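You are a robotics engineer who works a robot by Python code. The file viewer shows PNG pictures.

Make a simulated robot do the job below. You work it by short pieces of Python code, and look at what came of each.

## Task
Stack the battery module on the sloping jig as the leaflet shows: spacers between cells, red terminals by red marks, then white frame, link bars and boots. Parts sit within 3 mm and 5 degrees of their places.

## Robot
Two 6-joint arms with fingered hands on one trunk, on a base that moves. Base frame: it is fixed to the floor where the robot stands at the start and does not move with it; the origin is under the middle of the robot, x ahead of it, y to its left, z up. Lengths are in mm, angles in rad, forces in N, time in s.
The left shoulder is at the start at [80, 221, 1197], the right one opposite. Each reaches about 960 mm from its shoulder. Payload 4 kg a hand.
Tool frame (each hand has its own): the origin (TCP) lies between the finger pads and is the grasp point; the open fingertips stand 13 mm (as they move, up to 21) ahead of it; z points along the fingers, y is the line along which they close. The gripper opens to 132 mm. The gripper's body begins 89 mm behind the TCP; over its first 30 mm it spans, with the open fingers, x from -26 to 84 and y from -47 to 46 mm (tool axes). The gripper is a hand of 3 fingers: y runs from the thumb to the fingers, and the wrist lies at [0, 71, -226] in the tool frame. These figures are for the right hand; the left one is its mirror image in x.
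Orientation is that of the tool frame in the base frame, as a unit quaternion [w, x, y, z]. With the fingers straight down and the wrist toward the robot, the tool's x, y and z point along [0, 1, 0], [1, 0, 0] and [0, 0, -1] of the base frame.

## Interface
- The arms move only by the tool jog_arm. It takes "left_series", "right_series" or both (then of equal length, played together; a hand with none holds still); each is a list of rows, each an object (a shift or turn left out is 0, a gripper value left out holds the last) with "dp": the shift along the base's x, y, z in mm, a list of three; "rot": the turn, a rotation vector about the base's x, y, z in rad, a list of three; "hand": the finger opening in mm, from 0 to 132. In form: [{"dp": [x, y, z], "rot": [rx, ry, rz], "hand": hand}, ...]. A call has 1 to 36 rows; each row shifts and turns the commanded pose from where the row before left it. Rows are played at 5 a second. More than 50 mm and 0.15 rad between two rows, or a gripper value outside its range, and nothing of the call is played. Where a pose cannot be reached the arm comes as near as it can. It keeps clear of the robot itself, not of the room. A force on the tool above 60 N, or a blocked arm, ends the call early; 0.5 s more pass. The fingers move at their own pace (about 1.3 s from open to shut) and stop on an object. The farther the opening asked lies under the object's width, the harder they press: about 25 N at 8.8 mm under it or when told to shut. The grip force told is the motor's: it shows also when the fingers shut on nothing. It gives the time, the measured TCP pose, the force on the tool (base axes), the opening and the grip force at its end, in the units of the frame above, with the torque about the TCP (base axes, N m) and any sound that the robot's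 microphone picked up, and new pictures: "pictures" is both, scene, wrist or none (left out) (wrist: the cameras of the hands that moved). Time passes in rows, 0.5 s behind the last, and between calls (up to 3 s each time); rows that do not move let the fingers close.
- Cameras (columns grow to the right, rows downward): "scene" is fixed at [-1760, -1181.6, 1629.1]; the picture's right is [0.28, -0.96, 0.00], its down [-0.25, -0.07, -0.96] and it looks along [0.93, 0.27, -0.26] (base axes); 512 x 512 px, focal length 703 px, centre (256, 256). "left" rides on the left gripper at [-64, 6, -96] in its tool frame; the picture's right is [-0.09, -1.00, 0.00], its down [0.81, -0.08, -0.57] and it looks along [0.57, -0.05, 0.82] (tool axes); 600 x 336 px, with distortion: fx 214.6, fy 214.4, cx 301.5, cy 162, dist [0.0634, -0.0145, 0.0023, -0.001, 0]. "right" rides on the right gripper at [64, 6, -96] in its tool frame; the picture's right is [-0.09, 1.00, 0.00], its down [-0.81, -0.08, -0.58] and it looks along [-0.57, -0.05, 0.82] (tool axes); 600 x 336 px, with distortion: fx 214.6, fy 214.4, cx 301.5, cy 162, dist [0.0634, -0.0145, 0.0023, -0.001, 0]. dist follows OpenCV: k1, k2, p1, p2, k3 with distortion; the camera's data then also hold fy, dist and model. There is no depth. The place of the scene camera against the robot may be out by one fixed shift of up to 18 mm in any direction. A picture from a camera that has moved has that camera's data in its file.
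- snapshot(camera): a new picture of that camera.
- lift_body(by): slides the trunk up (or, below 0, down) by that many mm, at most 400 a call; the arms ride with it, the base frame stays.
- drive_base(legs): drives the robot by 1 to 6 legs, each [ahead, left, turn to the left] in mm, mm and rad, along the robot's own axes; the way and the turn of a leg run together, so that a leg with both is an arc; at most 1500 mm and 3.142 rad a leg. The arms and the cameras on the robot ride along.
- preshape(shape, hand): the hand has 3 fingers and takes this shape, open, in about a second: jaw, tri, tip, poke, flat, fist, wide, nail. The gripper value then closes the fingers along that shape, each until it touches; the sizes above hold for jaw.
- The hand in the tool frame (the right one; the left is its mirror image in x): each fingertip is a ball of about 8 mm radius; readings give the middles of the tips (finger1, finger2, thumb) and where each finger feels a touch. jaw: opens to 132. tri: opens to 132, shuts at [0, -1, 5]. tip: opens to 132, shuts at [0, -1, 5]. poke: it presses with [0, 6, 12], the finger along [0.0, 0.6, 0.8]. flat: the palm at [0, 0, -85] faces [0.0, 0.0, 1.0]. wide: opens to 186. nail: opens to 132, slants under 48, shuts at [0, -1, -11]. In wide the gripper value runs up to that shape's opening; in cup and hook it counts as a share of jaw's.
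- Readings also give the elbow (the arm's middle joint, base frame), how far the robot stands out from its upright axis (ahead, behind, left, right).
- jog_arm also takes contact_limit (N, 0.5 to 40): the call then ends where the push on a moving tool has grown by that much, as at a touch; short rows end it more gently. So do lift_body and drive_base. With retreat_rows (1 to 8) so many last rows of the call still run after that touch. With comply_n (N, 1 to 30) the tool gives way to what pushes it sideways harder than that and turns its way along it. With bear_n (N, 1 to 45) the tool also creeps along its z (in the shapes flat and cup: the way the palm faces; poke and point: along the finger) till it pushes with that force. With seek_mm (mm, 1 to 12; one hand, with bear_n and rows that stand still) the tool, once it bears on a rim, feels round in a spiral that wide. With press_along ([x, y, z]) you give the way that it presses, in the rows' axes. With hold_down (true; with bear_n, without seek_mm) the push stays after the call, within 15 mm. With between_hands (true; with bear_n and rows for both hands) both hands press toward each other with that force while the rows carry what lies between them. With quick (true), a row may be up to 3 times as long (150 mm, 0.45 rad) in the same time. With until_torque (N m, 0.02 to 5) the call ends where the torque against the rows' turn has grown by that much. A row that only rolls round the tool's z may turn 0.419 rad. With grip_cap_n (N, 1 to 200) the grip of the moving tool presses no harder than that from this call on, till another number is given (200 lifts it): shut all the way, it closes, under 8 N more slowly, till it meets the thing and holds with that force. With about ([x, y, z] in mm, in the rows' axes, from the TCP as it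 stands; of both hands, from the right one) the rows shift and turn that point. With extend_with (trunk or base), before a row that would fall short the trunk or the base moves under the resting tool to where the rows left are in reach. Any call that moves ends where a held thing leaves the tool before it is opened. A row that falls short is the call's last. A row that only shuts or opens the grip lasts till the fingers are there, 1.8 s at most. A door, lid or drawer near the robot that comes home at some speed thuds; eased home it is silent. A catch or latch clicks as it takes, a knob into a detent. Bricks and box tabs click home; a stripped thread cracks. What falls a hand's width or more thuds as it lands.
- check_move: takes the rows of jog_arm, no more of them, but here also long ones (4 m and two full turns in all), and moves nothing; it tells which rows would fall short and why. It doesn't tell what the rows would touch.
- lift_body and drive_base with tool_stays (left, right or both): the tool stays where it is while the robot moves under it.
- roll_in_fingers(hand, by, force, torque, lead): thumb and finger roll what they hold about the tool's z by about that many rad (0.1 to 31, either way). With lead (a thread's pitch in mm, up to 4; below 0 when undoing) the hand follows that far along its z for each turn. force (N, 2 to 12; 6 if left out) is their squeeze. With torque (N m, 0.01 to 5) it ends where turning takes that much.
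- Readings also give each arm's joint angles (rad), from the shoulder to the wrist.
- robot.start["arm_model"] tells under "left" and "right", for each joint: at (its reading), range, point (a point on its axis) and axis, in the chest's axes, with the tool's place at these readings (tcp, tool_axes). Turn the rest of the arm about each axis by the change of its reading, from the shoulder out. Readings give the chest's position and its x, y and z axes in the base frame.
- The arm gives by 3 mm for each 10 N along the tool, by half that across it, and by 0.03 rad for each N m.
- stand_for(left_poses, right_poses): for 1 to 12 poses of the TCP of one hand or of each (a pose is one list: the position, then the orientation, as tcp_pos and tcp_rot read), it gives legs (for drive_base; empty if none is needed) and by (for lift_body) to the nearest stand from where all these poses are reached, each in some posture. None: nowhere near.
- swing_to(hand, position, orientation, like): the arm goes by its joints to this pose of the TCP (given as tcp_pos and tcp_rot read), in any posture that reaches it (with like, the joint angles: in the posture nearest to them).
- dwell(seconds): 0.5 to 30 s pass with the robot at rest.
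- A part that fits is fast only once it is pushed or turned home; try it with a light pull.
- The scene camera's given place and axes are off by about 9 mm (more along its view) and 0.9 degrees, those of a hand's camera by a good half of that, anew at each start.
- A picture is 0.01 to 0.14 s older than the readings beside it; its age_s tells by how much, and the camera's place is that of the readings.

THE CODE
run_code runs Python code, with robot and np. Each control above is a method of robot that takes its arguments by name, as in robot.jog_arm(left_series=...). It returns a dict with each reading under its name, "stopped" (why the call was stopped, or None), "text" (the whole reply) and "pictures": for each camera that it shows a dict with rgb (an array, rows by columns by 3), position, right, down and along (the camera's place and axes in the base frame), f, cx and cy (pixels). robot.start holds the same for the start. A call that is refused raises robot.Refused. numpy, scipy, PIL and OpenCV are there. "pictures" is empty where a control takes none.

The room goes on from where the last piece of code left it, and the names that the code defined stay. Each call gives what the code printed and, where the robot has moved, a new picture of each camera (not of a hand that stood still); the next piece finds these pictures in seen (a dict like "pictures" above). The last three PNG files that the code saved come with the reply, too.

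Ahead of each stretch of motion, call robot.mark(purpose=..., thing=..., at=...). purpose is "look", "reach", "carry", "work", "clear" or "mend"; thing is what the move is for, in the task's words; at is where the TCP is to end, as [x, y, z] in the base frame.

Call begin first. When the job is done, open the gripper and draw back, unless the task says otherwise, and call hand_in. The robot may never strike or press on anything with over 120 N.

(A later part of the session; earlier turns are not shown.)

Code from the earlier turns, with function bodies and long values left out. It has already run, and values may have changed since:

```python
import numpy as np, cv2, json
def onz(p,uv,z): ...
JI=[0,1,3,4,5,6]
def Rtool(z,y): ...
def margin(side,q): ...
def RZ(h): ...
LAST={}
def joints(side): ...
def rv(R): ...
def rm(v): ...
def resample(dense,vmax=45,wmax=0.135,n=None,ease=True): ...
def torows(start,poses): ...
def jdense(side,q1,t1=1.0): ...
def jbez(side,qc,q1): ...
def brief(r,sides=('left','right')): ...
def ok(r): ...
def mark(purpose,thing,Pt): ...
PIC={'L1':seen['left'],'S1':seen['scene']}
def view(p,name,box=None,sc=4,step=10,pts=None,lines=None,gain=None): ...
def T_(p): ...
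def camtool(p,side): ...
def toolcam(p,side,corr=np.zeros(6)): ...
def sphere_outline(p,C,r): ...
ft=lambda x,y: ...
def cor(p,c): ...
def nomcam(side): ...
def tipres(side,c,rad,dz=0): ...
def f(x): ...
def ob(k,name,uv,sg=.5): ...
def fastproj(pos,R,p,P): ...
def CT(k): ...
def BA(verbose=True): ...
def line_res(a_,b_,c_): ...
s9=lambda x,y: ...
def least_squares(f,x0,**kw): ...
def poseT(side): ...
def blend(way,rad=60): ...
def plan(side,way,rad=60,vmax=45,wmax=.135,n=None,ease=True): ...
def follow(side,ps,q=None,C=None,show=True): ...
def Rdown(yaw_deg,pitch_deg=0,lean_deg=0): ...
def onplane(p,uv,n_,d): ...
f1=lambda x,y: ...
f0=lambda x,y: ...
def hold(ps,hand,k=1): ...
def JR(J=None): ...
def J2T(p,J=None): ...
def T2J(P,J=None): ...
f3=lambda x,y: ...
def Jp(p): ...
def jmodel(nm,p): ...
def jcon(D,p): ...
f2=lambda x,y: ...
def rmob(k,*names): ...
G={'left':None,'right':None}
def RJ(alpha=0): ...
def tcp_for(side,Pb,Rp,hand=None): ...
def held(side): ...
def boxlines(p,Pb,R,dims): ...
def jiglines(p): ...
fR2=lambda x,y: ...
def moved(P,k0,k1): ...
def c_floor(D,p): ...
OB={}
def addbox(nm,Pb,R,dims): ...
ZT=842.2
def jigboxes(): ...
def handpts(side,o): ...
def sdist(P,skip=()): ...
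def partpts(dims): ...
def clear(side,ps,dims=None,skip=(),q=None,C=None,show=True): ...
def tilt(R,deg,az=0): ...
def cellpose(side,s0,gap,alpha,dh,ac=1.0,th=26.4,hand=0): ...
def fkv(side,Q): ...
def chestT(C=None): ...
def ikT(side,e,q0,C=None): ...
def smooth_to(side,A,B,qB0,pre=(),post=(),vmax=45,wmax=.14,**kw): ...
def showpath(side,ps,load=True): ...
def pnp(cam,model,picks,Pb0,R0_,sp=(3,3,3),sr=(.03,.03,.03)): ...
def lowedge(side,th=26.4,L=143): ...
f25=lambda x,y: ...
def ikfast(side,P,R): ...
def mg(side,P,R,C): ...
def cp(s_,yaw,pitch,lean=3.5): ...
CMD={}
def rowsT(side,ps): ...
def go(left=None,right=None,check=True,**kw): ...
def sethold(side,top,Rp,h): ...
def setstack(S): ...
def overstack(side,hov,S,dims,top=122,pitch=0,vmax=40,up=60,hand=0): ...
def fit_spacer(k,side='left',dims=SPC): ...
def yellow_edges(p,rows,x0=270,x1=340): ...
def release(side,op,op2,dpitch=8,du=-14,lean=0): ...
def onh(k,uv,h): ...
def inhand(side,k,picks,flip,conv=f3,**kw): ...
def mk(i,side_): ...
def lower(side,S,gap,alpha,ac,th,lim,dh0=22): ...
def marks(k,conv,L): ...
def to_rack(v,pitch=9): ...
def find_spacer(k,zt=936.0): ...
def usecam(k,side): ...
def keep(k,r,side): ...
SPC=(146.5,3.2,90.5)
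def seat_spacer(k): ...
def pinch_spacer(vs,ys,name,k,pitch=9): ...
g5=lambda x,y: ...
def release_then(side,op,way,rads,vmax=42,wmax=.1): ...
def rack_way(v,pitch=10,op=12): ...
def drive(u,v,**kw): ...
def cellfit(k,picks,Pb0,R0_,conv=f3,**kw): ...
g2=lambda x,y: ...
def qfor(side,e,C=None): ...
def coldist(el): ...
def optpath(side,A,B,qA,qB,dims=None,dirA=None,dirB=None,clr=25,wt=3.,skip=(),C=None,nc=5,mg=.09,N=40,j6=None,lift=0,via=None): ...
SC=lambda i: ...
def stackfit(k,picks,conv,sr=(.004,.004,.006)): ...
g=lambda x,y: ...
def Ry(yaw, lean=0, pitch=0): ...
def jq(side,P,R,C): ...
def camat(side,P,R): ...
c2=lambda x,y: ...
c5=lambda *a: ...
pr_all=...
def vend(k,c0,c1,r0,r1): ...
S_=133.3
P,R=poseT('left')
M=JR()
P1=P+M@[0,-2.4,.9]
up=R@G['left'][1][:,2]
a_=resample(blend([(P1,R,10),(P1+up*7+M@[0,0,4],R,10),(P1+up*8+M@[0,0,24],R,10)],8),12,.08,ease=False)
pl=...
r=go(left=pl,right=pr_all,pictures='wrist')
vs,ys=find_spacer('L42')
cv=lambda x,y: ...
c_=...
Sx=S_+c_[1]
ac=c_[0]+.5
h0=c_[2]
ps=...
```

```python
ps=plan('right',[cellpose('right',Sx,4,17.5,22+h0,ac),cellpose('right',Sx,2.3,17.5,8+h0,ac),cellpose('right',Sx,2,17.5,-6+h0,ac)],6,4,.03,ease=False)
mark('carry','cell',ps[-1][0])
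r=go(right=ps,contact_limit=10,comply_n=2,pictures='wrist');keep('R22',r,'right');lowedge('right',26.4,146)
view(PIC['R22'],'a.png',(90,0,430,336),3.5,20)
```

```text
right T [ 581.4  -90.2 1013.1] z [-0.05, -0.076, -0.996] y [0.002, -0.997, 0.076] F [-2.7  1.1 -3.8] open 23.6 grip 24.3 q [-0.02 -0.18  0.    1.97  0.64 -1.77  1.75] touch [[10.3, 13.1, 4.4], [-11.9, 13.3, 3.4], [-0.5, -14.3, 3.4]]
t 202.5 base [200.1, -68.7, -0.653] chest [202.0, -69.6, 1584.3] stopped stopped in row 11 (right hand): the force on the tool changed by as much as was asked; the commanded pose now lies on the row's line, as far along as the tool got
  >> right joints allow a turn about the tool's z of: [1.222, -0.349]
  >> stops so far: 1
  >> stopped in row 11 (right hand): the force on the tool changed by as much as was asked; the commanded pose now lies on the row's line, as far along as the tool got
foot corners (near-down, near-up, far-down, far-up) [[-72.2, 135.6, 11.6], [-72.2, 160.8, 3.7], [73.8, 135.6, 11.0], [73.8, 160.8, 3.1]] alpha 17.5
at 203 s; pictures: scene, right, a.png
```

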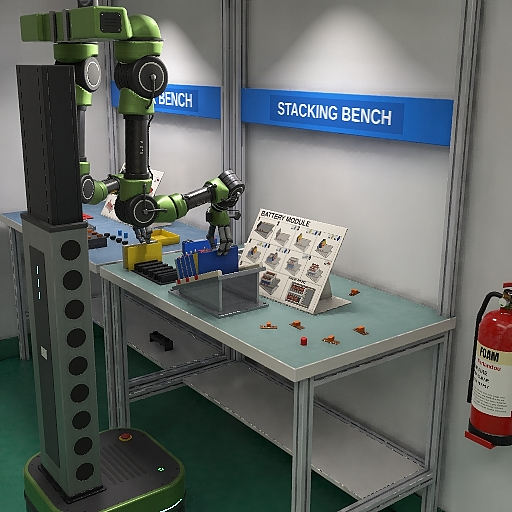

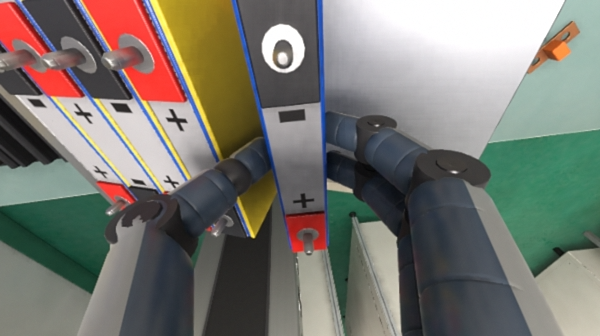

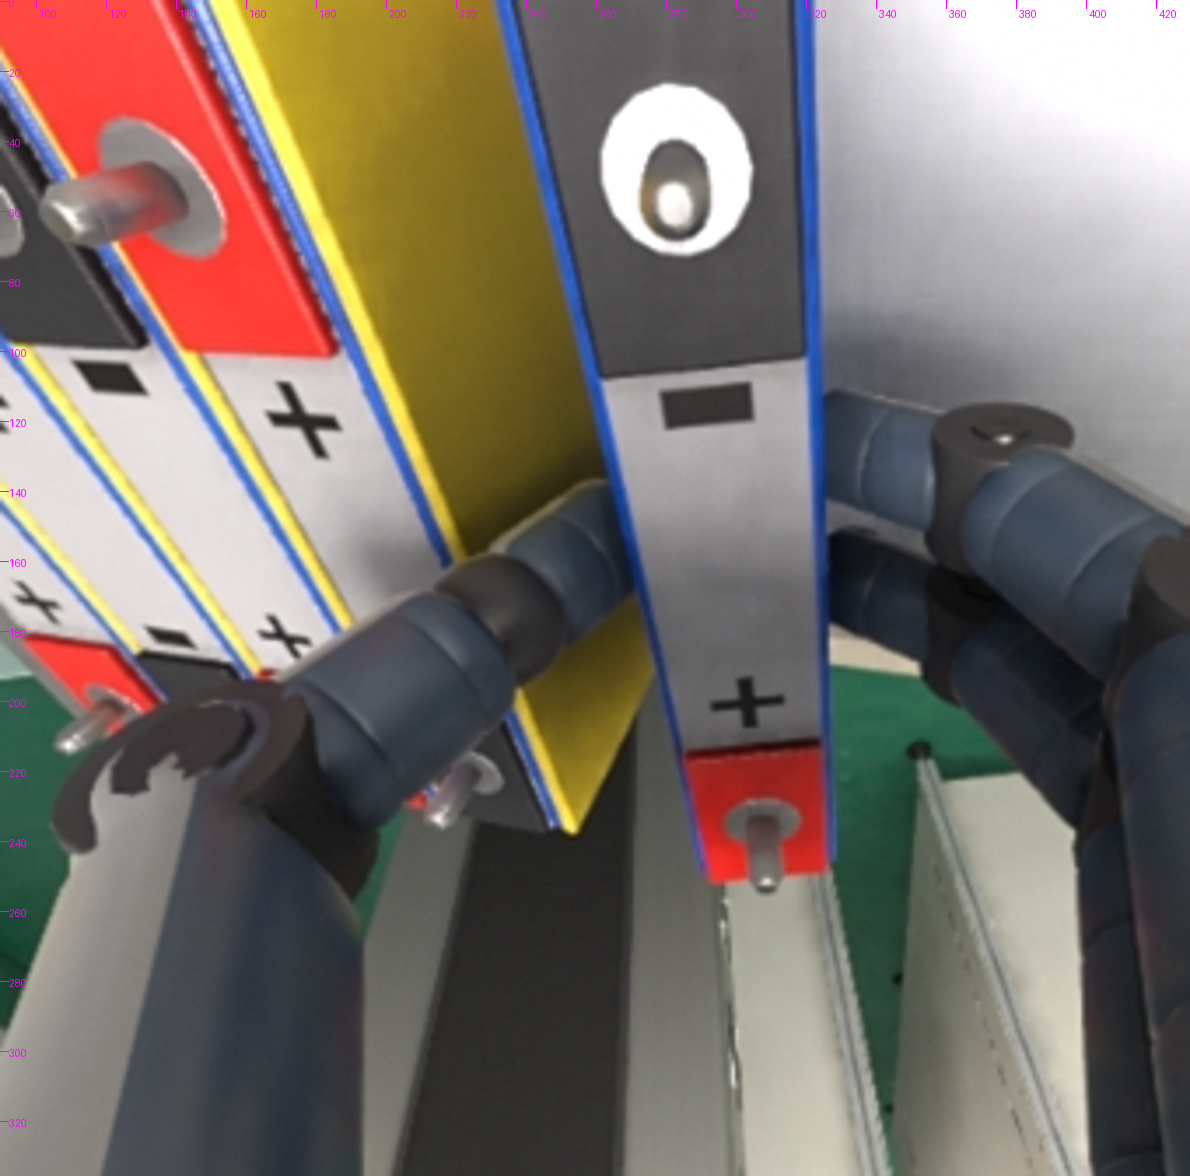

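```python
cv=lambda x,y:(x/3.5+89.5,y/3.5-.5)
inhand('right','R22',{'pb':(677,169),'sb':(674,207),'bir':(603,379),'bil':(805,356),'minus':(707,405),'plus':(747,702),'rir':(685,759),'ril':(819,748),'pr':(761,820),'sr':(765,883)},True,cv)
c_=stackfit('R22',{'4pr':(162,186),'4plus':(303,420),'3minus':(110,377),'3plus':(285,638),'2minus':(170,637),'1plus':(38,602),'4ril':(185,349),'4rir':(334,355),'4pb':(473,775)},cv)
lowedge('right',26.4,146)
```

```text
pnp shift [0.13 0.08 0.45] rot deg [-0.41  0.32  0.22] rms px 0.40
in tool [ 3.   -2.84 80.81] top [-2.05 -0.26 -9.01]
pnp shift [-0.83 -0.39  2.75] rot deg [-0.53  0.15  0.59] rms px 0.67
stack top offset (across, s, h) [0.69 0.3  3.83]
foot corners (near-down, near-up, far-down, far-up) [[-71.9, 135.4, 11.8], [-71.8, 160.5, 3.7], [74.1, 135.2, 12.2], [74.2, 160.3, 4.1]] alpha 17.9
at 203 s; pictures: none, as the robot has not moved
```

```python
cv=lambda x,y:(x/7+259.5,y/7+169.5);cam=CT('L32')
for nm,p,z in(('foot far/right',(238,157),0),('foot near/right',(1008,392),0),('top far/right',(190,236),22),('top near/right',(1013,513),22),('top far/left',(135,793),22),('top near/left',(717,1046),22),('in far/right',(218,312),22),('in near/right',(962,568),22),('in far/left',(163,769),22),('in near/left',(710,997),22),('bar r1',(524,443),38),('bar r2',(606,469),38),('bar l1',(367,972),38),('bar l2',(427,999),38),('barfoot1',(533,378),22),('barfoot2',(618,402),22)):
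    print(nm,onz(cam,cv(*p),ZT+z).round(1),onz(cam,cv(*p),ZT+z+5).round(1)[:2])
view(PIC['L34'],'a.png',(260,190,400,336),7,10);view(PIC['R20'],'b.png',(90,0,270,180),6,10);view(PIC['R7'],'c.png',(210,10,430,180),6,10)
```

```text
foot far/right [1078.5  112.4  842.2] [1077.1  107.6]
foot near/right [916.8 110.1 842.2] [918.9 105.3]
top far/right [1080.9  117.2  864.2] [1079.3  111.8]
top near/right [914.7 118.1 864.2] [917.  112.7]
top far/left [1080.6  347.5  864.2] [1079.1  336.8]
top near/left [909.8 350.5 864.2] [912.1 339.7]
in far/right [1072.8  137.2  864.2] [1071.4  131.3]
in near/right [917.3 137.4 864.2] [919.5 131.5]
in far/left [1073.   328.6  864.2] [1071.6  318.3]
in near/left [917.3 328.1 864.2] [919.5 317.8]
bar r1 [1003.6  125.9  880.2] [1003.8  119.8]
bar r2 [987.5 125.2 880.2] [988.2 119.2]
bar l1 [1003.5  355.2  880.2] [1003.7  343.4]
bar l2 [986.2 355.7 880.2] [986.8 343.8]
barfoot1 [1004.8  125.5  864.2] [1005.   119.9]
barfoot2 [987.6 124.2 864.2] [988.2 118.6]
at 203 s; pictures: a.png, b.png, c.png
```

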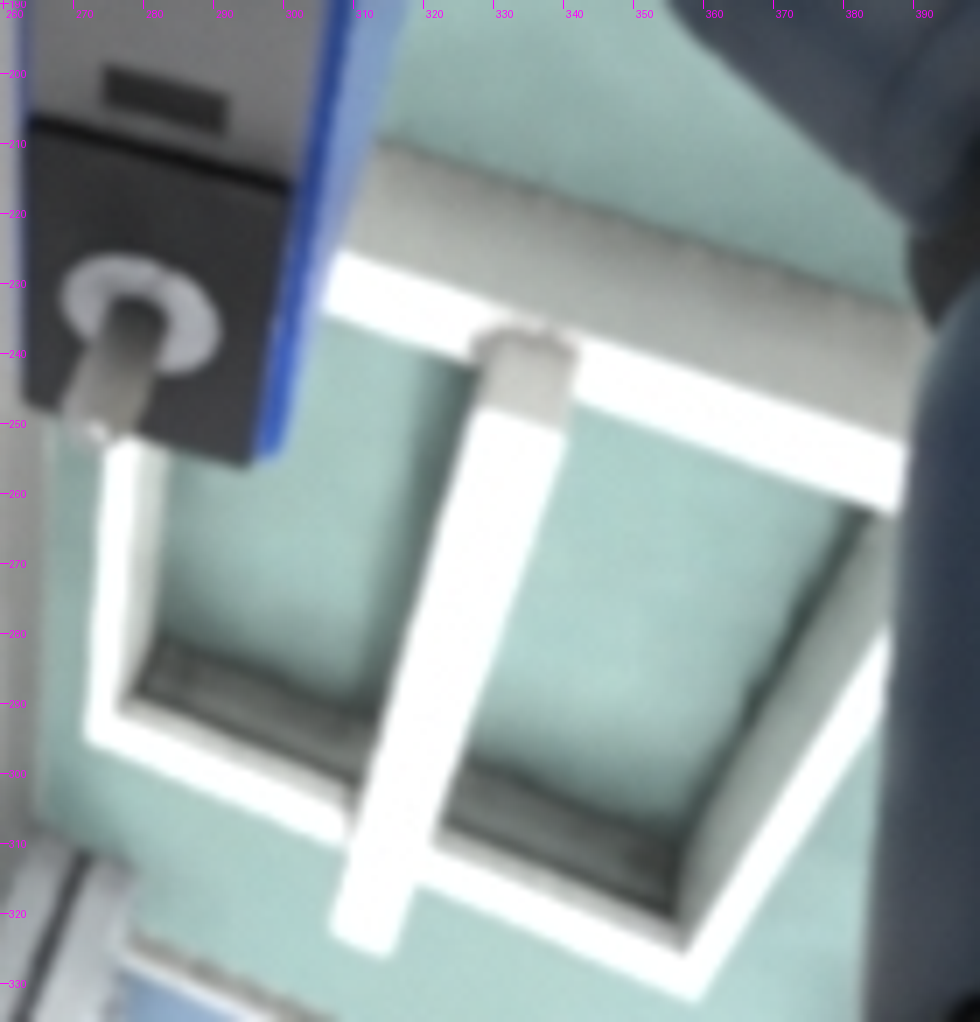

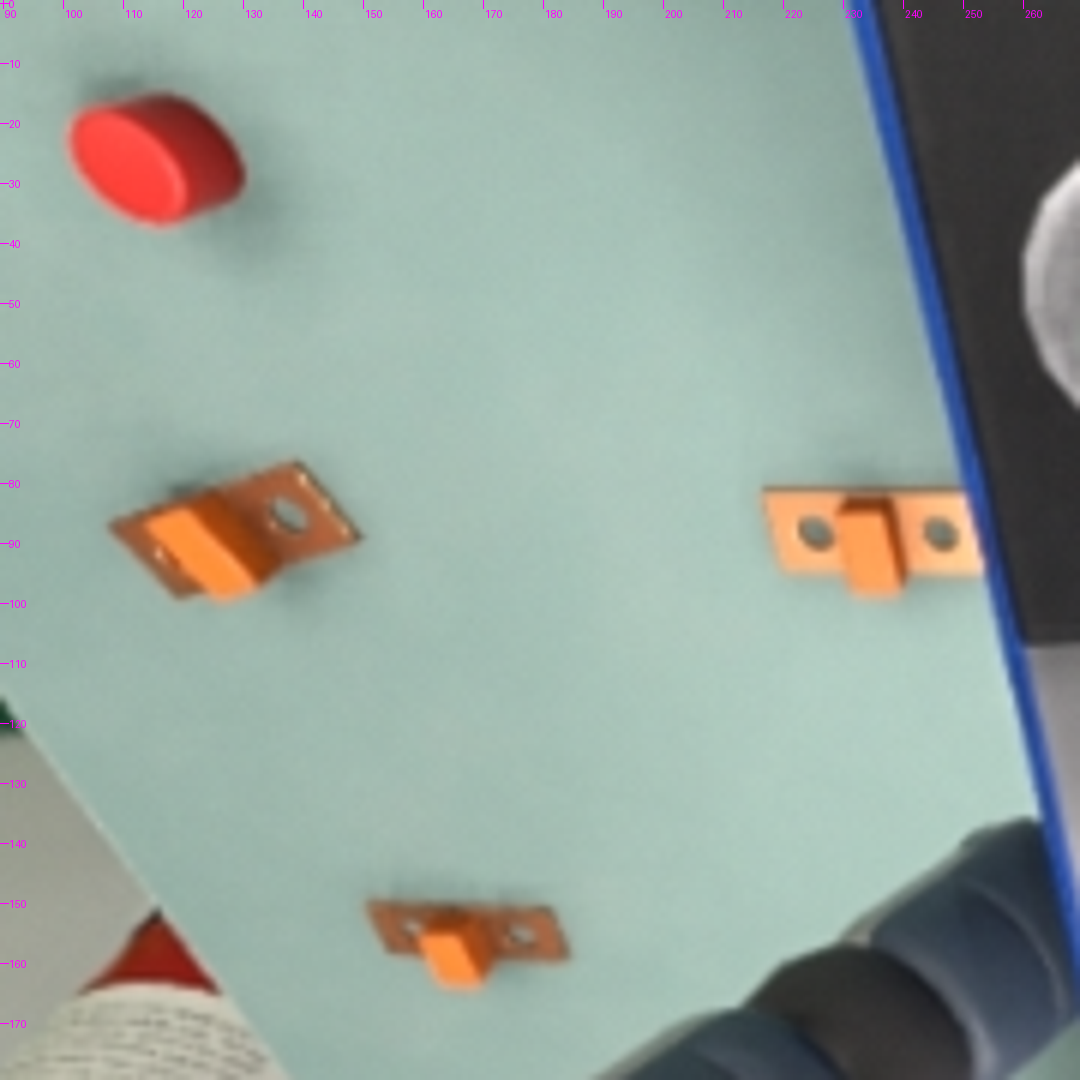

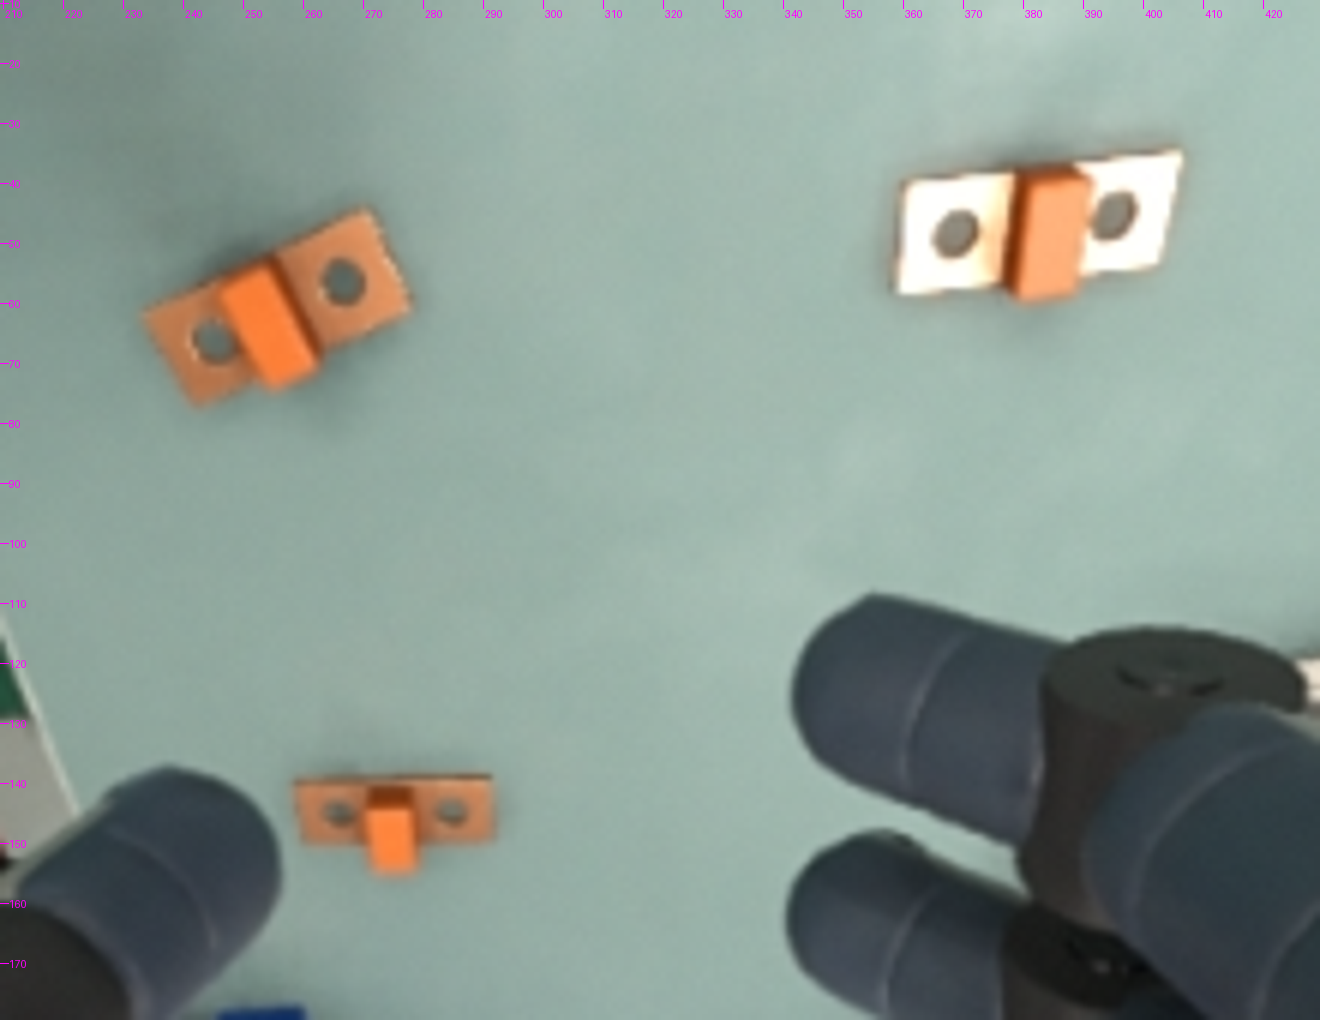

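```python
Pf=np.array([997.5,225,ZT+42]);Pp=J2T([.3,101.6,108]);print(Pp,JR().round(3))
SL=np.degrees(np.arccos(JR()[2,2]))
def elb(side,q,C):
    p,R,el,wr=fkv(side,q[JI][None]);return el[0]+C,wr[0]+C,coldist(el)[0]
def sc_(side,P,R,C):
    q,e=ikfast(side,np.array(P,float)-C,R)
    if q is None: return -9,None
    el,wr,cd=elb(side,q,C)
    return min(margin(side,q),q[3]-.35,(cd-95)/100),q
res=[]
for side in('left','right'):
  for bu in(340,385,425,440):
    for bv in(-115,-50,0,50,100,170):
      for cz in(1584,1520):
        C=np.array([bu+3,bv,cz])
        for yaw in(90,-90):
          for p in(-10,0,10,20):
            l=0 if yaw==90 else 7
            R0_=Ry(yaw,l,p);R1=JR()@RZ(0)@R0_ if 0 else rm([-np.radians(SL),0,0])@R0_
            a1,q1=sc_(side,Pf,R0_,C)
            if a1<0: continue
            a2,q2=sc_(side,Pp,R1,C);a3,q3=sc_(side,Pp+JR()@[0,0,50],R1,C)
            if min(a2,a3)<0: continue
            res.append((round(min(a1,a2,a3),2),side,bu,bv,cz,yaw,p,round(q1[6],2),round(q2[6],2)))
for x in sorted(res,reverse=True)[:45]: print(x)
print(Ry(90,0,10)[:,2],(rm([-np.radians(SL),0,0])@Ry(90,0,0))[:,2],-JR()[:,2])
```

```text
[ 579.01  -15.24 1011.3 ] [[ 1.    0.01 -0.  ]
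 [ 0.01 -0.94  0.35]
 [ 0.    0.35  0.94]]
(np.float64(0.43), 'left', 385, 170, 1584, 90, 0, np.float64(-2.56), np.float64(-1.54))
(np.float64(0.39), 'left', 385, 170, 1584, 90, 10, np.float64(-2.39), np.float64(-1.66))
(np.float64(0.39), 'left', 385, 100, 1584, 90, 10, np.float64(-2.61), np.float64(-1.68))
(np.float64(0.33), 'left', 385, 170, 1520, 90, 0, np.float64(-2.67), np.float64(-1.66))
(np.float64(0.33), 'left', 340, 170, 1520, 90, 10, np.float64(-2.56), np.float64(-1.86))
(np.float64(0.32), 'left', 340, 170, 1520, 90, 0, np.float64(-2.68), np.float64(-1.76))
(np.float64(0.31), 'left', 425, 170, 1584, 90, 10, np.float64(-2.43), np.float64(-1.58))
(np.float64(0.31), 'left', 425, 170, 1584, 90, 0, np.float64(-2.56), np.float64(-1.45))
(np.float64(0.31), 'left', 425, 170, 1520, 90, 0, np.float64(-2.65), np.float64(-1.57))
(np.float64(0.31), 'left', 425, 100, 1584, 90, 10, np.float64(-2.62), np.float64(-1.57))
(np.float64(0.31), 'left', 385, 50, 1584, 90, 20, np.float64(-2.58), np.float64(-1.8))
(np.float64(0.29), 'left', 340, 50, 1584, 90, 10, np.float64(-2.71), np.float64(-1.83))
(np.float64(0.28), 'left', 385, 100, 1584, 90, 20, np.float64(-2.44), np.float64(-1.79))
(np.float64(0.28), 'left', 385, 0, 1584, 90, 20, np.float64(-2.72), np.float64(-1.8))
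(np.float64(0.27), 'left', 440, 170, 1584, 90, 10, np.float64(-2.43), np.float64(-1.55))
(np.float64(0.27), 'left', 440, 100, 1584, -90, -10, np.float64(0.03), np.float64(0.96))
(np.float64(0.27), 'left', 425, 170, 1584, 90, -10, np.float64(-2.73), np.float64(-1.29))
(np.float64(0.26), 'left', 440, 170, 1584, 90, 0, np.float64(-2.55), np.float64(-1.41))
(np.float64(0.26), 'left', 440, 170, 1584, 90, -10, np.float64(-2.71), np.float64(-1.25))
(np.float64(0.26), 'left', 440, 170, 1520, 90, 0, np.float64(-2.64), np.float64(-1.53))
(np.float64(0.26), 'left', 440, 170, 1520, 90, -10, np.float64(-2.74), np.float64(-1.38))
(np.float64(0.26), 'left', 440, 100, 1584, 90, 10, np.float64(-2.62), np.float64(-1.54))
(np.float64(0.26), 'left', 440, 100, 1584, -90, 0, np.float64(0.17), np.float64(1.15))
(np.float64(0.26), 'left', 385, 170, 1520, 90, 10, np.float64(-2.58), np.float64(-1.78))
(np.float64(0.26), 'left', 340, 100, 1520, 90, 10, np.float64(-2.75), np.float64(-1.91))
(np.float64(0.25), 'left', 425, 170, 1520, 90, -10, np.float64(-2.76), np.float64(-1.42))
(np.float64(0.24), 'left', 440, 50, 1584, -90, 0, np.float64(0.08), np.float64(1.06))
(np.float64(0.24), 'left', 440, 50, 1584, -90, -10, np.float64(-0.06), np.float64(0.85))
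(np.float64(0.24), 'left', 440, 0, 1584, -90, -10, np.float64(-0.15), np.float64(0.69))
(np.float64(0.24), 'left', 425, 0, 1584, 90, 20, np.float64(-2.76), np.float64(-1.67))
(np.float64(0.24), 'left', 385, 170, 1584, 90, -10, np.float64(-2.76), np.float64(-1.4))
(np.float64(0.24), 'left', 385, 100, 1520, 90, 10, np.float64(-2.76), np.float64(-1.8))
(np.float64(0.24), 'left', 340, 0, 1584, 90, 20, np.float64(-2.6), np.float64(-1.95))
(np.float64(0.24), 'left', 340, -50, 1584, 90, 20, np.float64(-2.76), np.float64(-1.99))
(np.float64(0.23), 'left', 385, 50, 1584, 90, 10, np.float64(-2.77), np.float64(-1.68))
(np.float64(0.23), 'left', 340, 50, 1520, 90, 20, np.float64(-2.75), np.float64(-2.03))
(np.float64(0.22), 'left', 440, 100, 1584, 90, 0, np.float64(-2.78), np.float64(-1.38))
(np.float64(0.22), 'left', 440, 50, 1584, 90, 10, np.float64(-2.78), np.float64(-1.51))
(np.float64(0.22), 'left', 425, 50, 1584, 90, 20, np.float64(-2.62), np.float64(-1.69))
(np.float64(0.22), 'left', 425, 50, 1584, 90, 10, np.float64(-2.78), np.float64(-1.56))
(np.float64(0.22), 'left', 385, 170, 1520, 90, -10, np.float64(-2.79), np.float64(-1.52))
(np.float64(0.22), 'left', 340, 170, 1584, 90, -10, np.float64(-2.79), np.float64(-1.53))
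(np.float64(0.22), 'left', 340, 100, 1584, 90, 0, np.float64(-2.78), np.float64(-1.7))
(np.float64(0.22), 'left', 340, -50, 1584, 90, -10, np.float64(2.67), np.float64(-2.18))
(np.float64(0.21), 'left', 440, 0, 1584, 90, 20, np.float64(-2.76), np.float64(-1.62))
[ 0.    0.17 -0.98] [ 0.   -0.35 -0.94] [ 0.   -0.35 -0.94]
at 203 s; pictures: none, as the robot has not moved
```

```python
def linkfrom(k,cv,h1,h2):
    a_,b_=[onz(CT(k),cv(*h),ZT+1.5) for h in(h1,h2)];d=b_-a_;print(((a_+b_)/2).round(1),'len %.1f yaw %.1f'%(np.linalg.norm(d),np.degrees(np.arctan2(d[1],d[0]))));return (a_+b_)/2*[1,1,0]+[0,0,ZT],np.degrees(np.arctan2(d[1],d[0]))
cv=lambda x,y:(x/6+209.5,y/6+9.5)
LK={}
LK['l3']=linkfrom('R7',cv,(214,342),(343,281));LK['l2']=linkfrom('R7',cv,(956,233),(1114,214));LK['l4']=linkfrom('R7',cv,(340,811),(453,811))
LK['l5']=linkfrom('R16',lambda x,y:(x/6+439.5,y/6+29.5),(237,208),(155,396))
view(PIC['L40'],'a.png',(480,40,600,160),7,10)
LK['l1']=linkfrom('L40',lambda x,y:(x,y),(525.5,119.5),(507,135.5))
def linkR(yaw,sg,p):
    # link long axis at yaw; tool y across it (sg picks the side); p pitches the fingers toward the link's +x
    Rl=RZ(np.radians(yaw));Rt=Rtool([0,0,-1],[0,sg,0]);return Rl@rm([0,-np.radians(p),0])@Rt,Rl
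def slotR(d):  # link +x along d*s
    M=JR();return np.array([d*M[:,1],np.cross(M[:,2],d*M[:,1]),M[:,2]]).T
SLOT={'12':(52.5,(SC(1)+SC(2))/2),'23':(-52.5,(SC(2)+SC(3))/2),'34':(52.5,(SC(3)+SC(4))/2),'45':(-52.5,(SC(4)+SC(5))/2),'56':(52.5,(SC(5)+SC(6))/2)}
def best_link(side,nm,sl,C,ps_=(-20,-10,0,10,20)):
    Pl,yaw=LK[nm];out=[]
    for sg in(1,-1):
        for p in ps_:
            R,Rl=linkR(yaw,sg,p);a1,q1=sc_(side,Pl+[0,0,14],R,C)
            if a1<0: continue
            a1=min(a1,sc_(side,Pl+[0,0,50],R,C)[0])
            for d in(1,-1):
                R2=slotR(d)@Rl.T@R;Ps=J2T([*SLOT[sl],106]);a2,q2=sc_(side,Ps,R2,C)
                if a2<0: continue
                a2=min(a2,sc_(side,Ps+JR()@[0,0,35],R2,C)[0]);out.append((round(float(min(a1,a2)),2),sg,p,d,round(float(q1[6]),1),round(float(q2[6]),1),round(float(R2[0,1]))))
    return sorted(out,reverse=True)
for bu,bv in((300,-115),(300,-220),(385,-115),(385,-220),(385,-300),(435,-200),(435,-300),(250,-250),(300,0),(385,0)):
    C=np.array([bu+3,bv,1584.]);print(bu,bv)
    for nm in('l1','l2','l3','l4','l5'): print('   ',nm,[o for o in best_link('right',nm,'45',C) if abs(o[4]-o[5])<2.2][:2],[o for o in best_link('right',nm,'12',C) if abs(o[4]-o[5])<2.2][:1])
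```

```text
[ 641.8 -588.   843.7] len 30.0 yaw 108.2
[ 638.7 -436.7  843.7] len 30.2 yaw 90.7
[ 766.  -583.5  843.7] len 30.1 yaw 85.0
[1006.8 -310.9  843.7] len 30.1 yaw 15.7
[ 561.2 -392.7  843.7] len 27.7 yaw 152.6
300 -115
    l1 [(0.34, -1, -20, 1, -0.5, -1.9, -1), (0.21, -1, -10, 1, -0.8, -2.0, -1)] [(0.42, -1, -20, 1, -0.5, -2.0, -1)]
    l2 [(-0.05, -1, -20, 1, 0.0, -1.9, -1), (-0.06, -1, -10, 1, -0.1, -2.0, -1)] [(-0.05, -1, -20, 1, 0.0, -2.0, -1)]
    l3 [(0.31, -1, -20, 1, -0.6, -1.9, -1), (0.21, -1, -10, 1, -0.7, -2.0, -1)] [(0.31, -1, -20, 1, -0.6, -2.0, -1)]
    l4 [(0.09, -1, -20, 1, -0.0, -1.9, -1), (0.07, -1, -10, 1, -0.2, -2.0, -1)] [(0.09, -1, -20, 1, -0.0, -2.0, -1)]
    l5 [] []
300 -220
    l1 [(0.09, -1, -20, 1, -0.2, -1.9, -1), (0.08, -1, -10, 1, -0.4, -1.9, -1)] [(0.12, 1, -20, 1, 1.6, 1.0, 1)]
    l2 [(0.09, 1, -10, -1, -2.7, -2.1, -1), (0.05, 1, -20, -1, -2.4, -2.1, -1)] [(-0.11, -1, 0, 1, 0.0, -1.9, -1)]
    l3 [(0.13, -1, -20, 1, -0.3, -1.9, -1), (0.1, -1, -10, 1, -0.5, -1.9, -1)] [(0.13, -1, -20, 1, -0.3, -1.9, -1)]
    l4 [(0.04, -1, -20, 1, 0.1, -1.9, -1), (0.03, -1, -10, 1, -0.1, -1.9, -1)] [(0.04, -1, -20, 1, 0.1, -1.9, -1)]
    l5 [] []
385 -115
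    l1 [(0.18, -1, -20, 1, -0.2, -1.7, -1), (0.06, -1, -10, 1, -0.6, -1.8, -1)] [(0.33, -1, -20, 1, -0.2, -1.8, -1)]
    l2 [(-0.02, -1, -10, 1, -0.2, -1.8, -1), (-0.02, -1, -20, 1, 0.0, -1.7, -1)] [(-0.02, -1, -10, 1, -0.2, -1.9, -1)]
    l3 [(0.18, -1, -20, 1, -0.7, -1.7, -1), (0.06, -1, -10, 1, -0.9, -1.8, -1)] [(0.42, -1, -20, 1, -0.7, -1.8, -1)]
    l4 [(0.09, -1, -20, 1, -0.2, -1.7, -1), (0.06, -1, -10, 1, -0.3, -1.8, -1)] [(0.09, -1, -20, 1, -0.2, -1.8, -1)]
    l5 [(0.18, 1, 20, -1, -1.1, -1.7, -1), (0.06, 1, 10, -1, -1.2, -1.8, -1)] [(0.42, 1, 20, -1, -1.1, -1.8, -1)]
385 -220
    l1 [(0.04, -1, -10, 1, -0.1, -1.8, -1), (0.02, -1, 0, 1, -0.4, -1.9, -1)] [(0.08, 1, -10, 1, 1.5, 1.3, 1)]
    l2 [(-0.04, 1, -10, -1, -2.4, -1.9, -1), (-0.08, -1, 0, 1, 0.0, -1.9, -1)] [(-0.08, -1, 0, 1, 0.0, -1.8, -1)]
    l3 [(0.19, -1, -20, 1, -0.4, -1.7, -1), (0.09, -1, -10, 1, -0.6, -1.8, -1)] [(0.2, -1, -20, 1, -0.4, -1.8, -1)]
    l4 [(-0.03, -1, -20, 1, 0.0, -1.7, -1), (-0.04, -1, -10, 1, -0.1, -1.8, -1)] [(0.08, 1, -10, 1, 2.7, 1.3, 1)]
    l5 [(0.19, 1, 20, -1, -0.9, -1.7, -1), (0.01, -1, 20, -1, 0.8, 1.5, 1)] [(0.26, 1, 20, -1, -0.9, -1.8, -1)]
385 -300
    l1 [(0.1, 1, -10, -1, -2.7, -1.8, -1), (0.02, 1, 10, 1, 2.1, 1.6, 1)] [(-0.07, -1, -10, 1, 0.1, -1.6, -1)]
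    l2 [(0.17, 1, 10, -1, -2.5, -1.7, -1), (0.11, 1, 0, -1, -2.1, -1.8, -1)] [(0.1, 1, 10, -1, -2.5, -1.6, -1)]
    l3 [(0.03, -1, -10, 1, -0.3, -1.7, -1), (0.03, -1, -20, 1, -0.1, -1.7, -1)] [(0.03, -1, -10, 1, -0.3, -1.6, -1)]
    l4 [(0.02, 1, 10, 1, 2.6, 1.6, 1), (-0.0, 1, 0, 1, 2.9, 1.6, 1)] [(-0.09, -1, -10, 1, 0.1, -1.6, -1)]
    l5 [] []
435 -200
    l1 [(0.01, -1, -10, 1, 0.2, -1.7, -1), (0.01, -1, -20, 1, 0.5, -1.6, -1)] [(0.07, -1, 0, 1, -0.2, -1.8, -1)]
    l2 [(-0.05, -1, 10, -1, -0.3, 1.7, 1), (-0.05, -1, -10, 1, 0.2, -1.7, -1)] [(0.22, 1, -10, -1, -2.3, -1.8, -1)]
    l3 [(0.06, 1, -20, 1, 1.0, 1.5, 1), (0.01, -1, -10, 1, -0.7, -1.7, -1)] [(0.21, -1, 0, 1, -0.9, -1.8, -1)]
    l4 [(0.06, 1, -20, 1, 2.8, 1.5, 1), (-0.01, -1, -20, 1, -0.1, -1.6, -1)] [(0.1, 1, -20, 1, 2.8, 1.3, 1)]
    l5 [(0.11, 1, 20, -1, -1.0, -1.6, -1), (0.06, -1, 20, -1, 0.9, 1.5, 1)] [(0.38, 1, 20, -1, -1.0, -1.7, -1)]
435 -300
    l1 [(0.06, 1, 0, -1, -2.6, -1.7, -1), (0.06, 1, -10, -1, -2.0, -1.7, -1)] [(-0.06, -1, -10, 1, 0.3, -1.6, -1)]
    l2 [(0.11, 1, 10, -1, -1.9, -1.7, -1), (0.06, 1, 0, -1, -1.7, -1.7, -1)] [(0.2, 1, 10, -1, -1.9, -1.6, -1)]
    l3 [(0.07, -1, -10, 1, -0.3, -1.7, -1), (0.06, -1, 0, 1, -0.5, -1.7, -1)] [(0.07, -1, -10, 1, -0.3, -1.6, -1)]
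    l4 [(0.03, 1, 10, 1, 2.4, 1.7, 1), (0.03, 1, 0, 1, 2.8, 1.7, 1)] [(-0.1, -1, -10, 1, 0.0, -1.6, -1)]
    l5 [(0.17, 1, 20, -1, -0.8, -1.6, -1), (0.15, -1, 20, -1, 1.0, 1.5, 1)] [(0.33, 1, 20, -1, -0.8, -1.6, -1)]
250 -250
    l1 [(0.08, -1, -20, 1, -0.2, -1.9, -1), (0.06, -1, -10, 1, -0.4, -2.0, -1)] [(0.08, -1, -20, 1, -0.2, -1.9, -1)]
    l2 [(0.2, 1, -10, -1, -2.6, -2.1, -1), (0.19, 1, -20, -1, -2.4, -2.0, -1)] [(-0.1, -1, -10, 1, 0.2, -1.8, -1)]
    l3 [(0.08, -1, -20, 1, -0.2, -1.9, -1), (0.05, -1, -10, 1, -0.4, -2.0, -1)] [(0.08, -1, -20, 1, -0.2, -1.9, -1)]
    l4 [(-0.02, 1, -20, -1, -2.9, -2.0, -1)] []
    l5 [] []
300 0
    l1 [(0.17, -1, 0, 1, -1.4, -2.1, -1), (0.07, -1, 10, 1, -1.5, -2.2, -1)] [(0.37, -1, 0, 1, -1.4, -2.2, -1)]
    l2 [(0.09, -1, -20, 1, -0.3, -2.0, -1), (0.06, -1, -10, 1, -0.4, -2.1, -1)] [(0.09, -1, -20, 1, -0.3, -2.1, -1)]
    l3 [(0.31, -1, -10, 1, -0.9, -2.1, -1), (0.28, -1, -20, 1, -0.7, -2.0, -1)] [(0.5, -1, -20, 1, -0.7, -2.1, -1)]
    l4 [] []
    l5 [] []
385 0
    l1 [] [(0.07, -1, 20, 1, -1.7, -2.2, -1)]
    l2 [(0.16, -1, -20, 1, -0.4, -1.6, -1), (0.08, -1, -10, 1, -0.6, -1.8, -1)] [(0.16, -1, -20, 1, -0.4, -1.9, -1)]
    l3 [(0.23, -1, -20, 1, -0.8, -1.6, -1), (0.08, -1, -10, 1, -1.0, -1.8, -1)] [(0.48, -1, -20, 1, -0.8, -1.9, -1)]
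    l4 [(0.23, -1, -20, 1, -0.3, -1.6, -1), (0.08, -1, -10, 1, -0.4, -1.8, -1)] [(0.28, -1, -20, 1, -0.3, -1.9, -1)]
    l5 [(0.23, 1, 20, -1, -1.3, -1.6, -1), (0.08, 1, 10, -1, -1.4, -1.8, -1)] [(0.48, 1, 20, -1, -1.3, -1.9, -1)]
at 203 s; pictures: a.png
```

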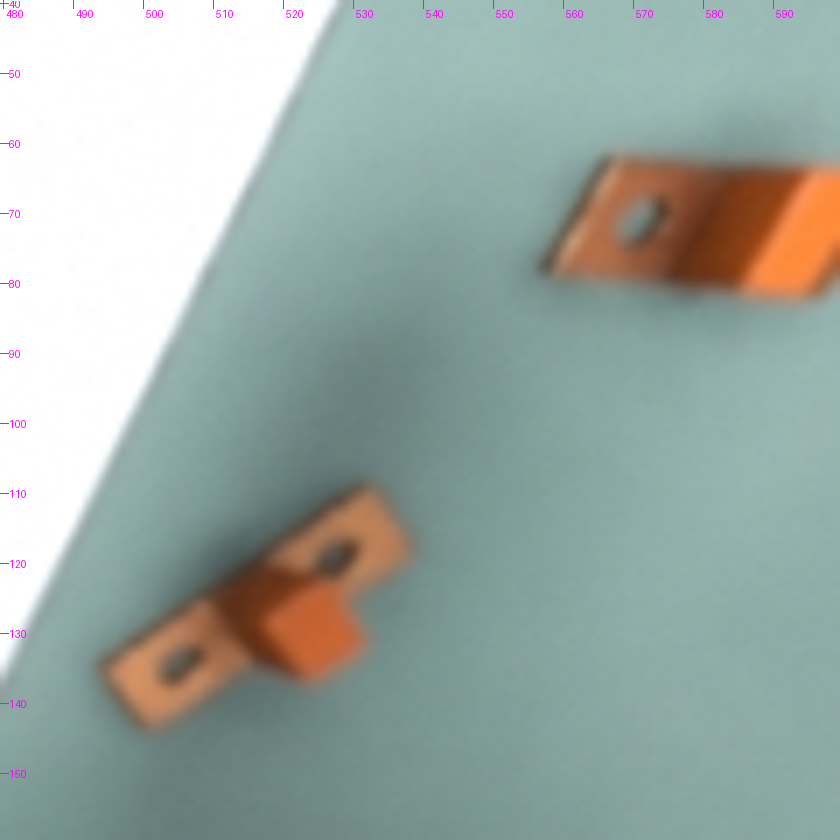

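```python
CMD.clear();S_=160.2
P,R=poseT('right');M=JR();up=R@G['right'][1][:,2];op=33
a_=resample(blend([(P,R,op),(P+up*7+M@[0,0,4],R,op),(P+up*8+M@[0,0,24],R,op),(P+up*8+M@[0,4,36],R,op)],8),12,.08,ease=False)
setstack(S_)
Bp=(np.array([410,-415,1000.]),tilt(Rdown(-90),14,-80),36);print(jq('right',Bp[0],Bp[1],chestT()[0]))
qA=ikT('right',a_[-1],joints('right'))[0]
d=optpath('right',a_[-1],Bp,qA,qfor('right',Bp),dirA=[-.3,0,1],clr=30,wt=.25,nc=5,via=[[520,-130,1070],[420,-250,1040]])
pr=[(P,R,op)]*2+a_+resample(d,42,.13)
showpath('right',pr,False);_=clear('right',pr)
pl=plan('left',[([556.8,vs-1.2,947],Rdown(ys,9),12),([556.8,vs-1.2,931.5],Rdown(ys,9),12)],8,10,.08);pl=hold(hold(hold(pl,12),12),0);_=clear('left',pl)
```

```text
m0.05 j4 1.97 j7 -0.92
581,-90,1014 t5; 581,-90,1014 t5; 581,-88,1025 t5; 581,-84,1036 t5; 581,-81,1046 t5; 581,-81,1057 t5; 580,-80,1061 t6; 575,-84,1067 t8; 566,-91,1068 t11; 555,-102,1068 t15; 544,-114,1065 t18; 535,-128,1063 t22; 528,-142,1060 t25; 523,-156,1058 t28; 519,-171,1057 t30; 516,-185,1055 t32; 513,-200,1054 t33; 512,-216,1052 t34; 510,-232,1050 t34; 509,-251,1048 t33; 508,-273,1044 t31; 505,-301,1041 t28; 496,-337,1036 t23; 476,-372,1031 t19; 447,-398,1021 t17; 421,-410,1007 t16; 412,-413,1001 t14; 410,-414,999 t14
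right rows 28 worst margin (np.float64(0.05), 27) maxerr 0.0 q end [ 0.83 -0.27  0.    1.97 -0.67 -1.96 -0.92] elbow [ 238. -108. 1213.] min elbow z 1208
h-13:stack m0.24 | h-13:stack m0.24 | h-7:studs m0.21 | h-3:studs m0.20 | h8:studs m0.18 | h19:studs m0.15 | h23:studs m0.14 | h27:studs m0.13 | h28:studs m0.11 | h31:studs m0.10 | h34:stack m0.10 | h39:stack m0.09 | h47:stack m0.09 | h58:stack m0.09 | h58:rail-1 m0.09 | h49:rail-1 m0.09 | h41:rail-1 m0.09 | h33:rail-1 m0.09 | h30:rail-1 m0.09 | h38:rail-1 m0.09 | h55:rail-1 m0.09 | h72:rail-1 m0.09 | h96:rail-1 m0.10 | h121:rail-1 m0.11 | h136:rail-1 m0.15 | h139:rail-1 m0.13 | h137:rail-1 m0.08 | h135:rail-1 m0.05
left rows 6 worst margin (np.float64(0.18), 0) maxerr 0.0 q end [ 0.6  -0.22  0.    1.74  0.66 -1.79  0.97] elbow [ 242.  262. 1211.] min elbow z 1211
h5:s1 m0.18 | h3:s1 m0.19 | h-1:plate2 m0.21 | h-1:plate2 m0.21 | h-1:plate2 m0.21 | h-3:s1 m0.21
at 203 s; pictures: none, as the robot has not moved
```

```python
Rs=Rdown(ys,9,-3)
pl=plan('left',[([556.8,vs-1.0,947],Rs,9),([556.8,vs-1.0,932],Rs,9)],8,10,.08);pl=hold(hold(hold(pl,9),9),0);_=clear('left',pl)
mark('reach','spacer',pl[-1][0])
r=go(left=pl,right=pr,pictures='wrist');keep('L43',r,'left');keep('R23',r,'right');print(poseT('left')[0],LAST['left_fingertips']);seat_spacer('L43')
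view(PIC['L43'],'a.png',(150,0,450,336),3,20)
```

```text
left rows 6 worst margin (np.float64(0.2), 0) maxerr 0.0 q end [ 0.57 -0.24  0.    1.77  0.62 -1.76  0.99] elbow [ 235.  260. 1211.] min elbow z 1211
h5:s1 m0.20 | h2:s1 m0.23 | h1:plate2 m0.25 | h1:plate2 m0.25 | h1:plate2 m0.25 | h-2:s1 m0.25
left T [554.9 383.8 933. ] z [0.163, 0.051, -0.985] y [-0.006, 0.999, 0.051] F [0.5 0.2 1.6] open 0.0 grip 25.1 q [ 0.57 -0.25  0.    1.78  0.63 -1.76  0.99] touch [[-12.4, 2.1, 4.1], [10.7, 2.0, 4.0], [0.3, -1.2, 3.2]]
right T [ 411.  -414.5  999.1] z [0.043, -0.231, -0.972] y [0.999, 0.008, 0.043] F [-0.   0.5 -0.7] open 34.8 grip 0.0 q [ 0.84 -0.27  0.    1.98 -0.67 -1.96 -0.93] touch None
t 208.9 base [200.1, -68.7, -0.653] chest [201.3, -69.9, 1583.4] stopped None
  >> left joints allow a turn about the tool's z of: [0.524, -1.222]
  >> right joints allow a turn about the tool's z of: [0.0, -1.047]
  >> stops so far: 1
  err left [-1.9 -0.7  1. ] [-0.07 -0.41  0.03]
  err right [ 0.5 -0.1 -0.6] [ 0.39 -0.03  0.2 ]
[556.29 383.48 932.16] [[-12.7, 7.3, 4.7], [11.7, 7.2, 3.7], [-0.6, -7.3, 2.7]]
near end [479.28 383.58 936.2 ] far [616.05 384.08 936.2 ]
[15.73 -8.75 84.57]
at 209 s; pictures: scene, right, left, a.png
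```

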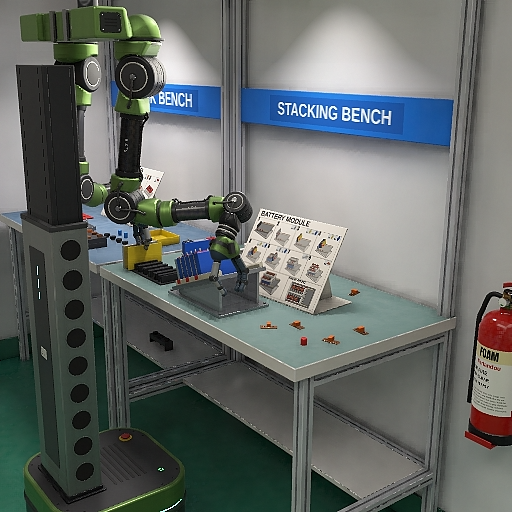

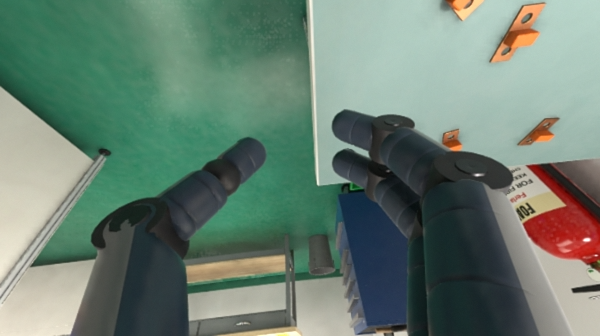

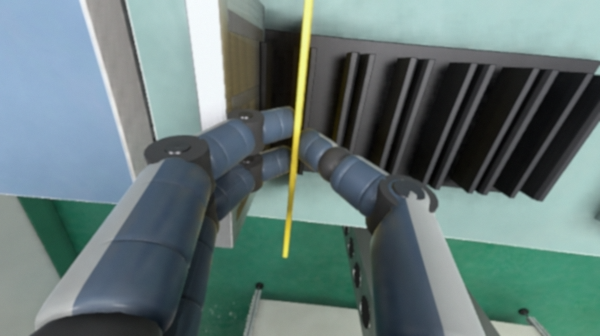

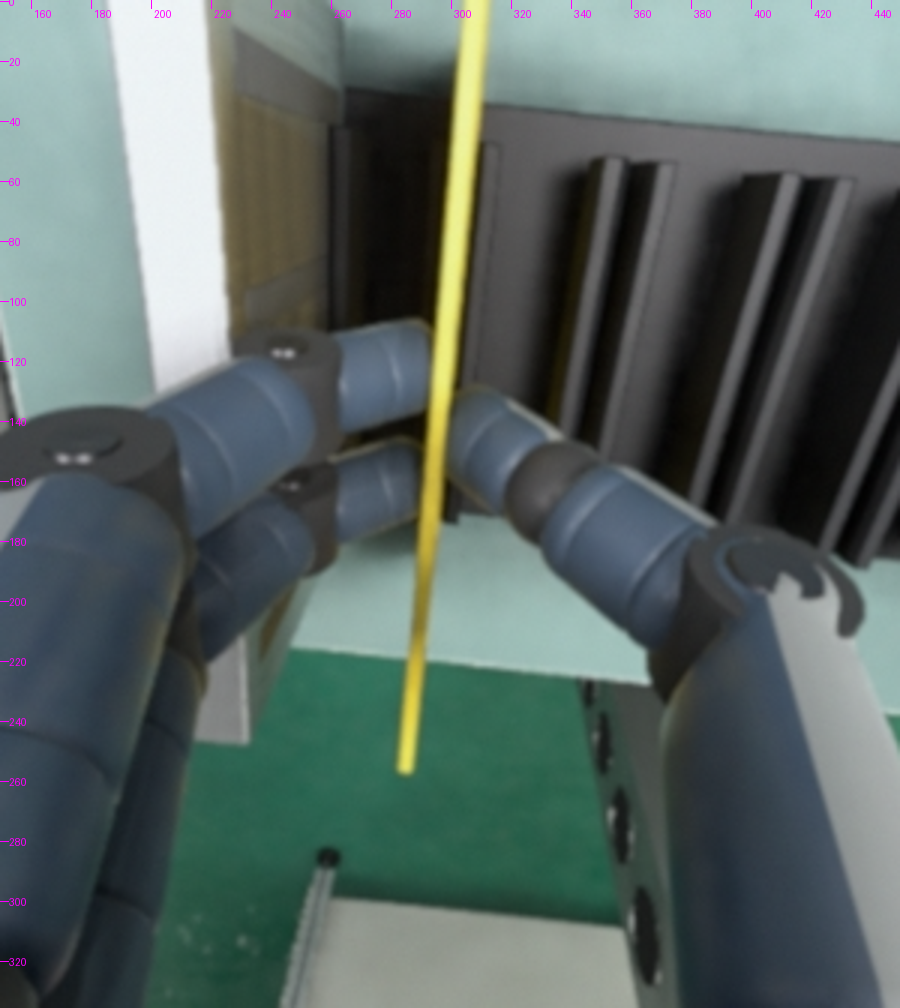

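```python
fit_spacer('L43');OB.pop('s1');hov=cellpose('left',S_,13,17.3,30,0.3,3.2)
pl=overstack('left',hov,S_,SPC,top=127,pitch=4,up=70,vmax=40);showpath('left',pl);_=clear('left',pl,SPC)
mark('carry','spacer',pl[-1][0])
r=go(left=pl,pictures='wrist');keep('L44',r,'left');fit_spacer('L44');view(PIC['L44'],'a.png',(110,0,450,336),3.5,20)
```

```text
spacer: shift 0.7 tilt 6.7 yaw -0.2 dth -0.1 rms 0.46
[15.75  1.42 85.07]
556,383,951 t4; 556,381,990 t4; 557,351,1011 t3; 559,314,1022 t3; 560,277,1033 t3; 562,240,1045 t3; 564,203,1056 t4; 566,166,1066 t4; 570,128,1075 t4; 573,91,1084 t4; 575,54,1095 t4; 575,17,1106 t4; 576,-20,1117 t4; 576,-57,1128 t4; 577,-93,1130 t4; 579,-102,1093 t3; 580,-105,1064 t3; 581,-106,1050 t3
left rows 18 worst margin (np.float64(0.12), 1) maxerr 0.0 q end [-0.87  0.07  0.    1.77  0.39 -1.16  2.37] elbow [ 322.  238. 1213.] min elbow z 1207
h16:plate2 p23:table m0.21 | h46:plate2 p29:plate2 m0.12 | h81:plate2 p59:plate2 m0.14 | h114:plate2 p81:L2 m0.21 | h147:plate2 p95:L2 m0.29 | h160:stack p113:table m0.37 | h139:studs p123:table m0.34 | h119:studs p93:stack m0.33 | h102:studs p59:stack m0.34 | h95:studs p35:studs m0.35 | h91:studs p22:studs m0.38 | h89:studs p19:studs m0.41 | h86:studs p17:studs m0.45 | h90:studs p16:studs m0.50 | h93:studs p32:stack m0.57 | h61:studs p24:stack m0.59 | h37:stack p16:stack m0.62 | h26:stack p11:rail1 m0.64
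left T [ 581.4 -105.6 1050.7] z [0.167, -0.066, -0.984] y [-0.017, 0.997, -0.07] F [-0.1 -0.4 -0.7] open 0.0 grip 25.1 q [-0.87  0.07  0.    1.77  0.39 -1.16  2.37] touch [[-11.2, 2.2, 4.8], [12.0, 2.3, 4.0], [0.0, -0.9, 4.5]]
t 213.8 base [200.1, -68.7, -0.653] chest [200.5, -70.4, 1582.5] stopped None
  >> left joints allow a turn about the tool's z of: [1.396, -0.524]
  >> stops so far: 1
  err left [ 0.3  0.7 -0.1] [ 0.02 -0.06  0.15]
spacer: shift -0.0 tilt -4.5 yaw -0.9 dth -0.0 rms 0.12
[15.83 -4.94 84.89]
at 214 s; pictures: scene, left, a.png
```

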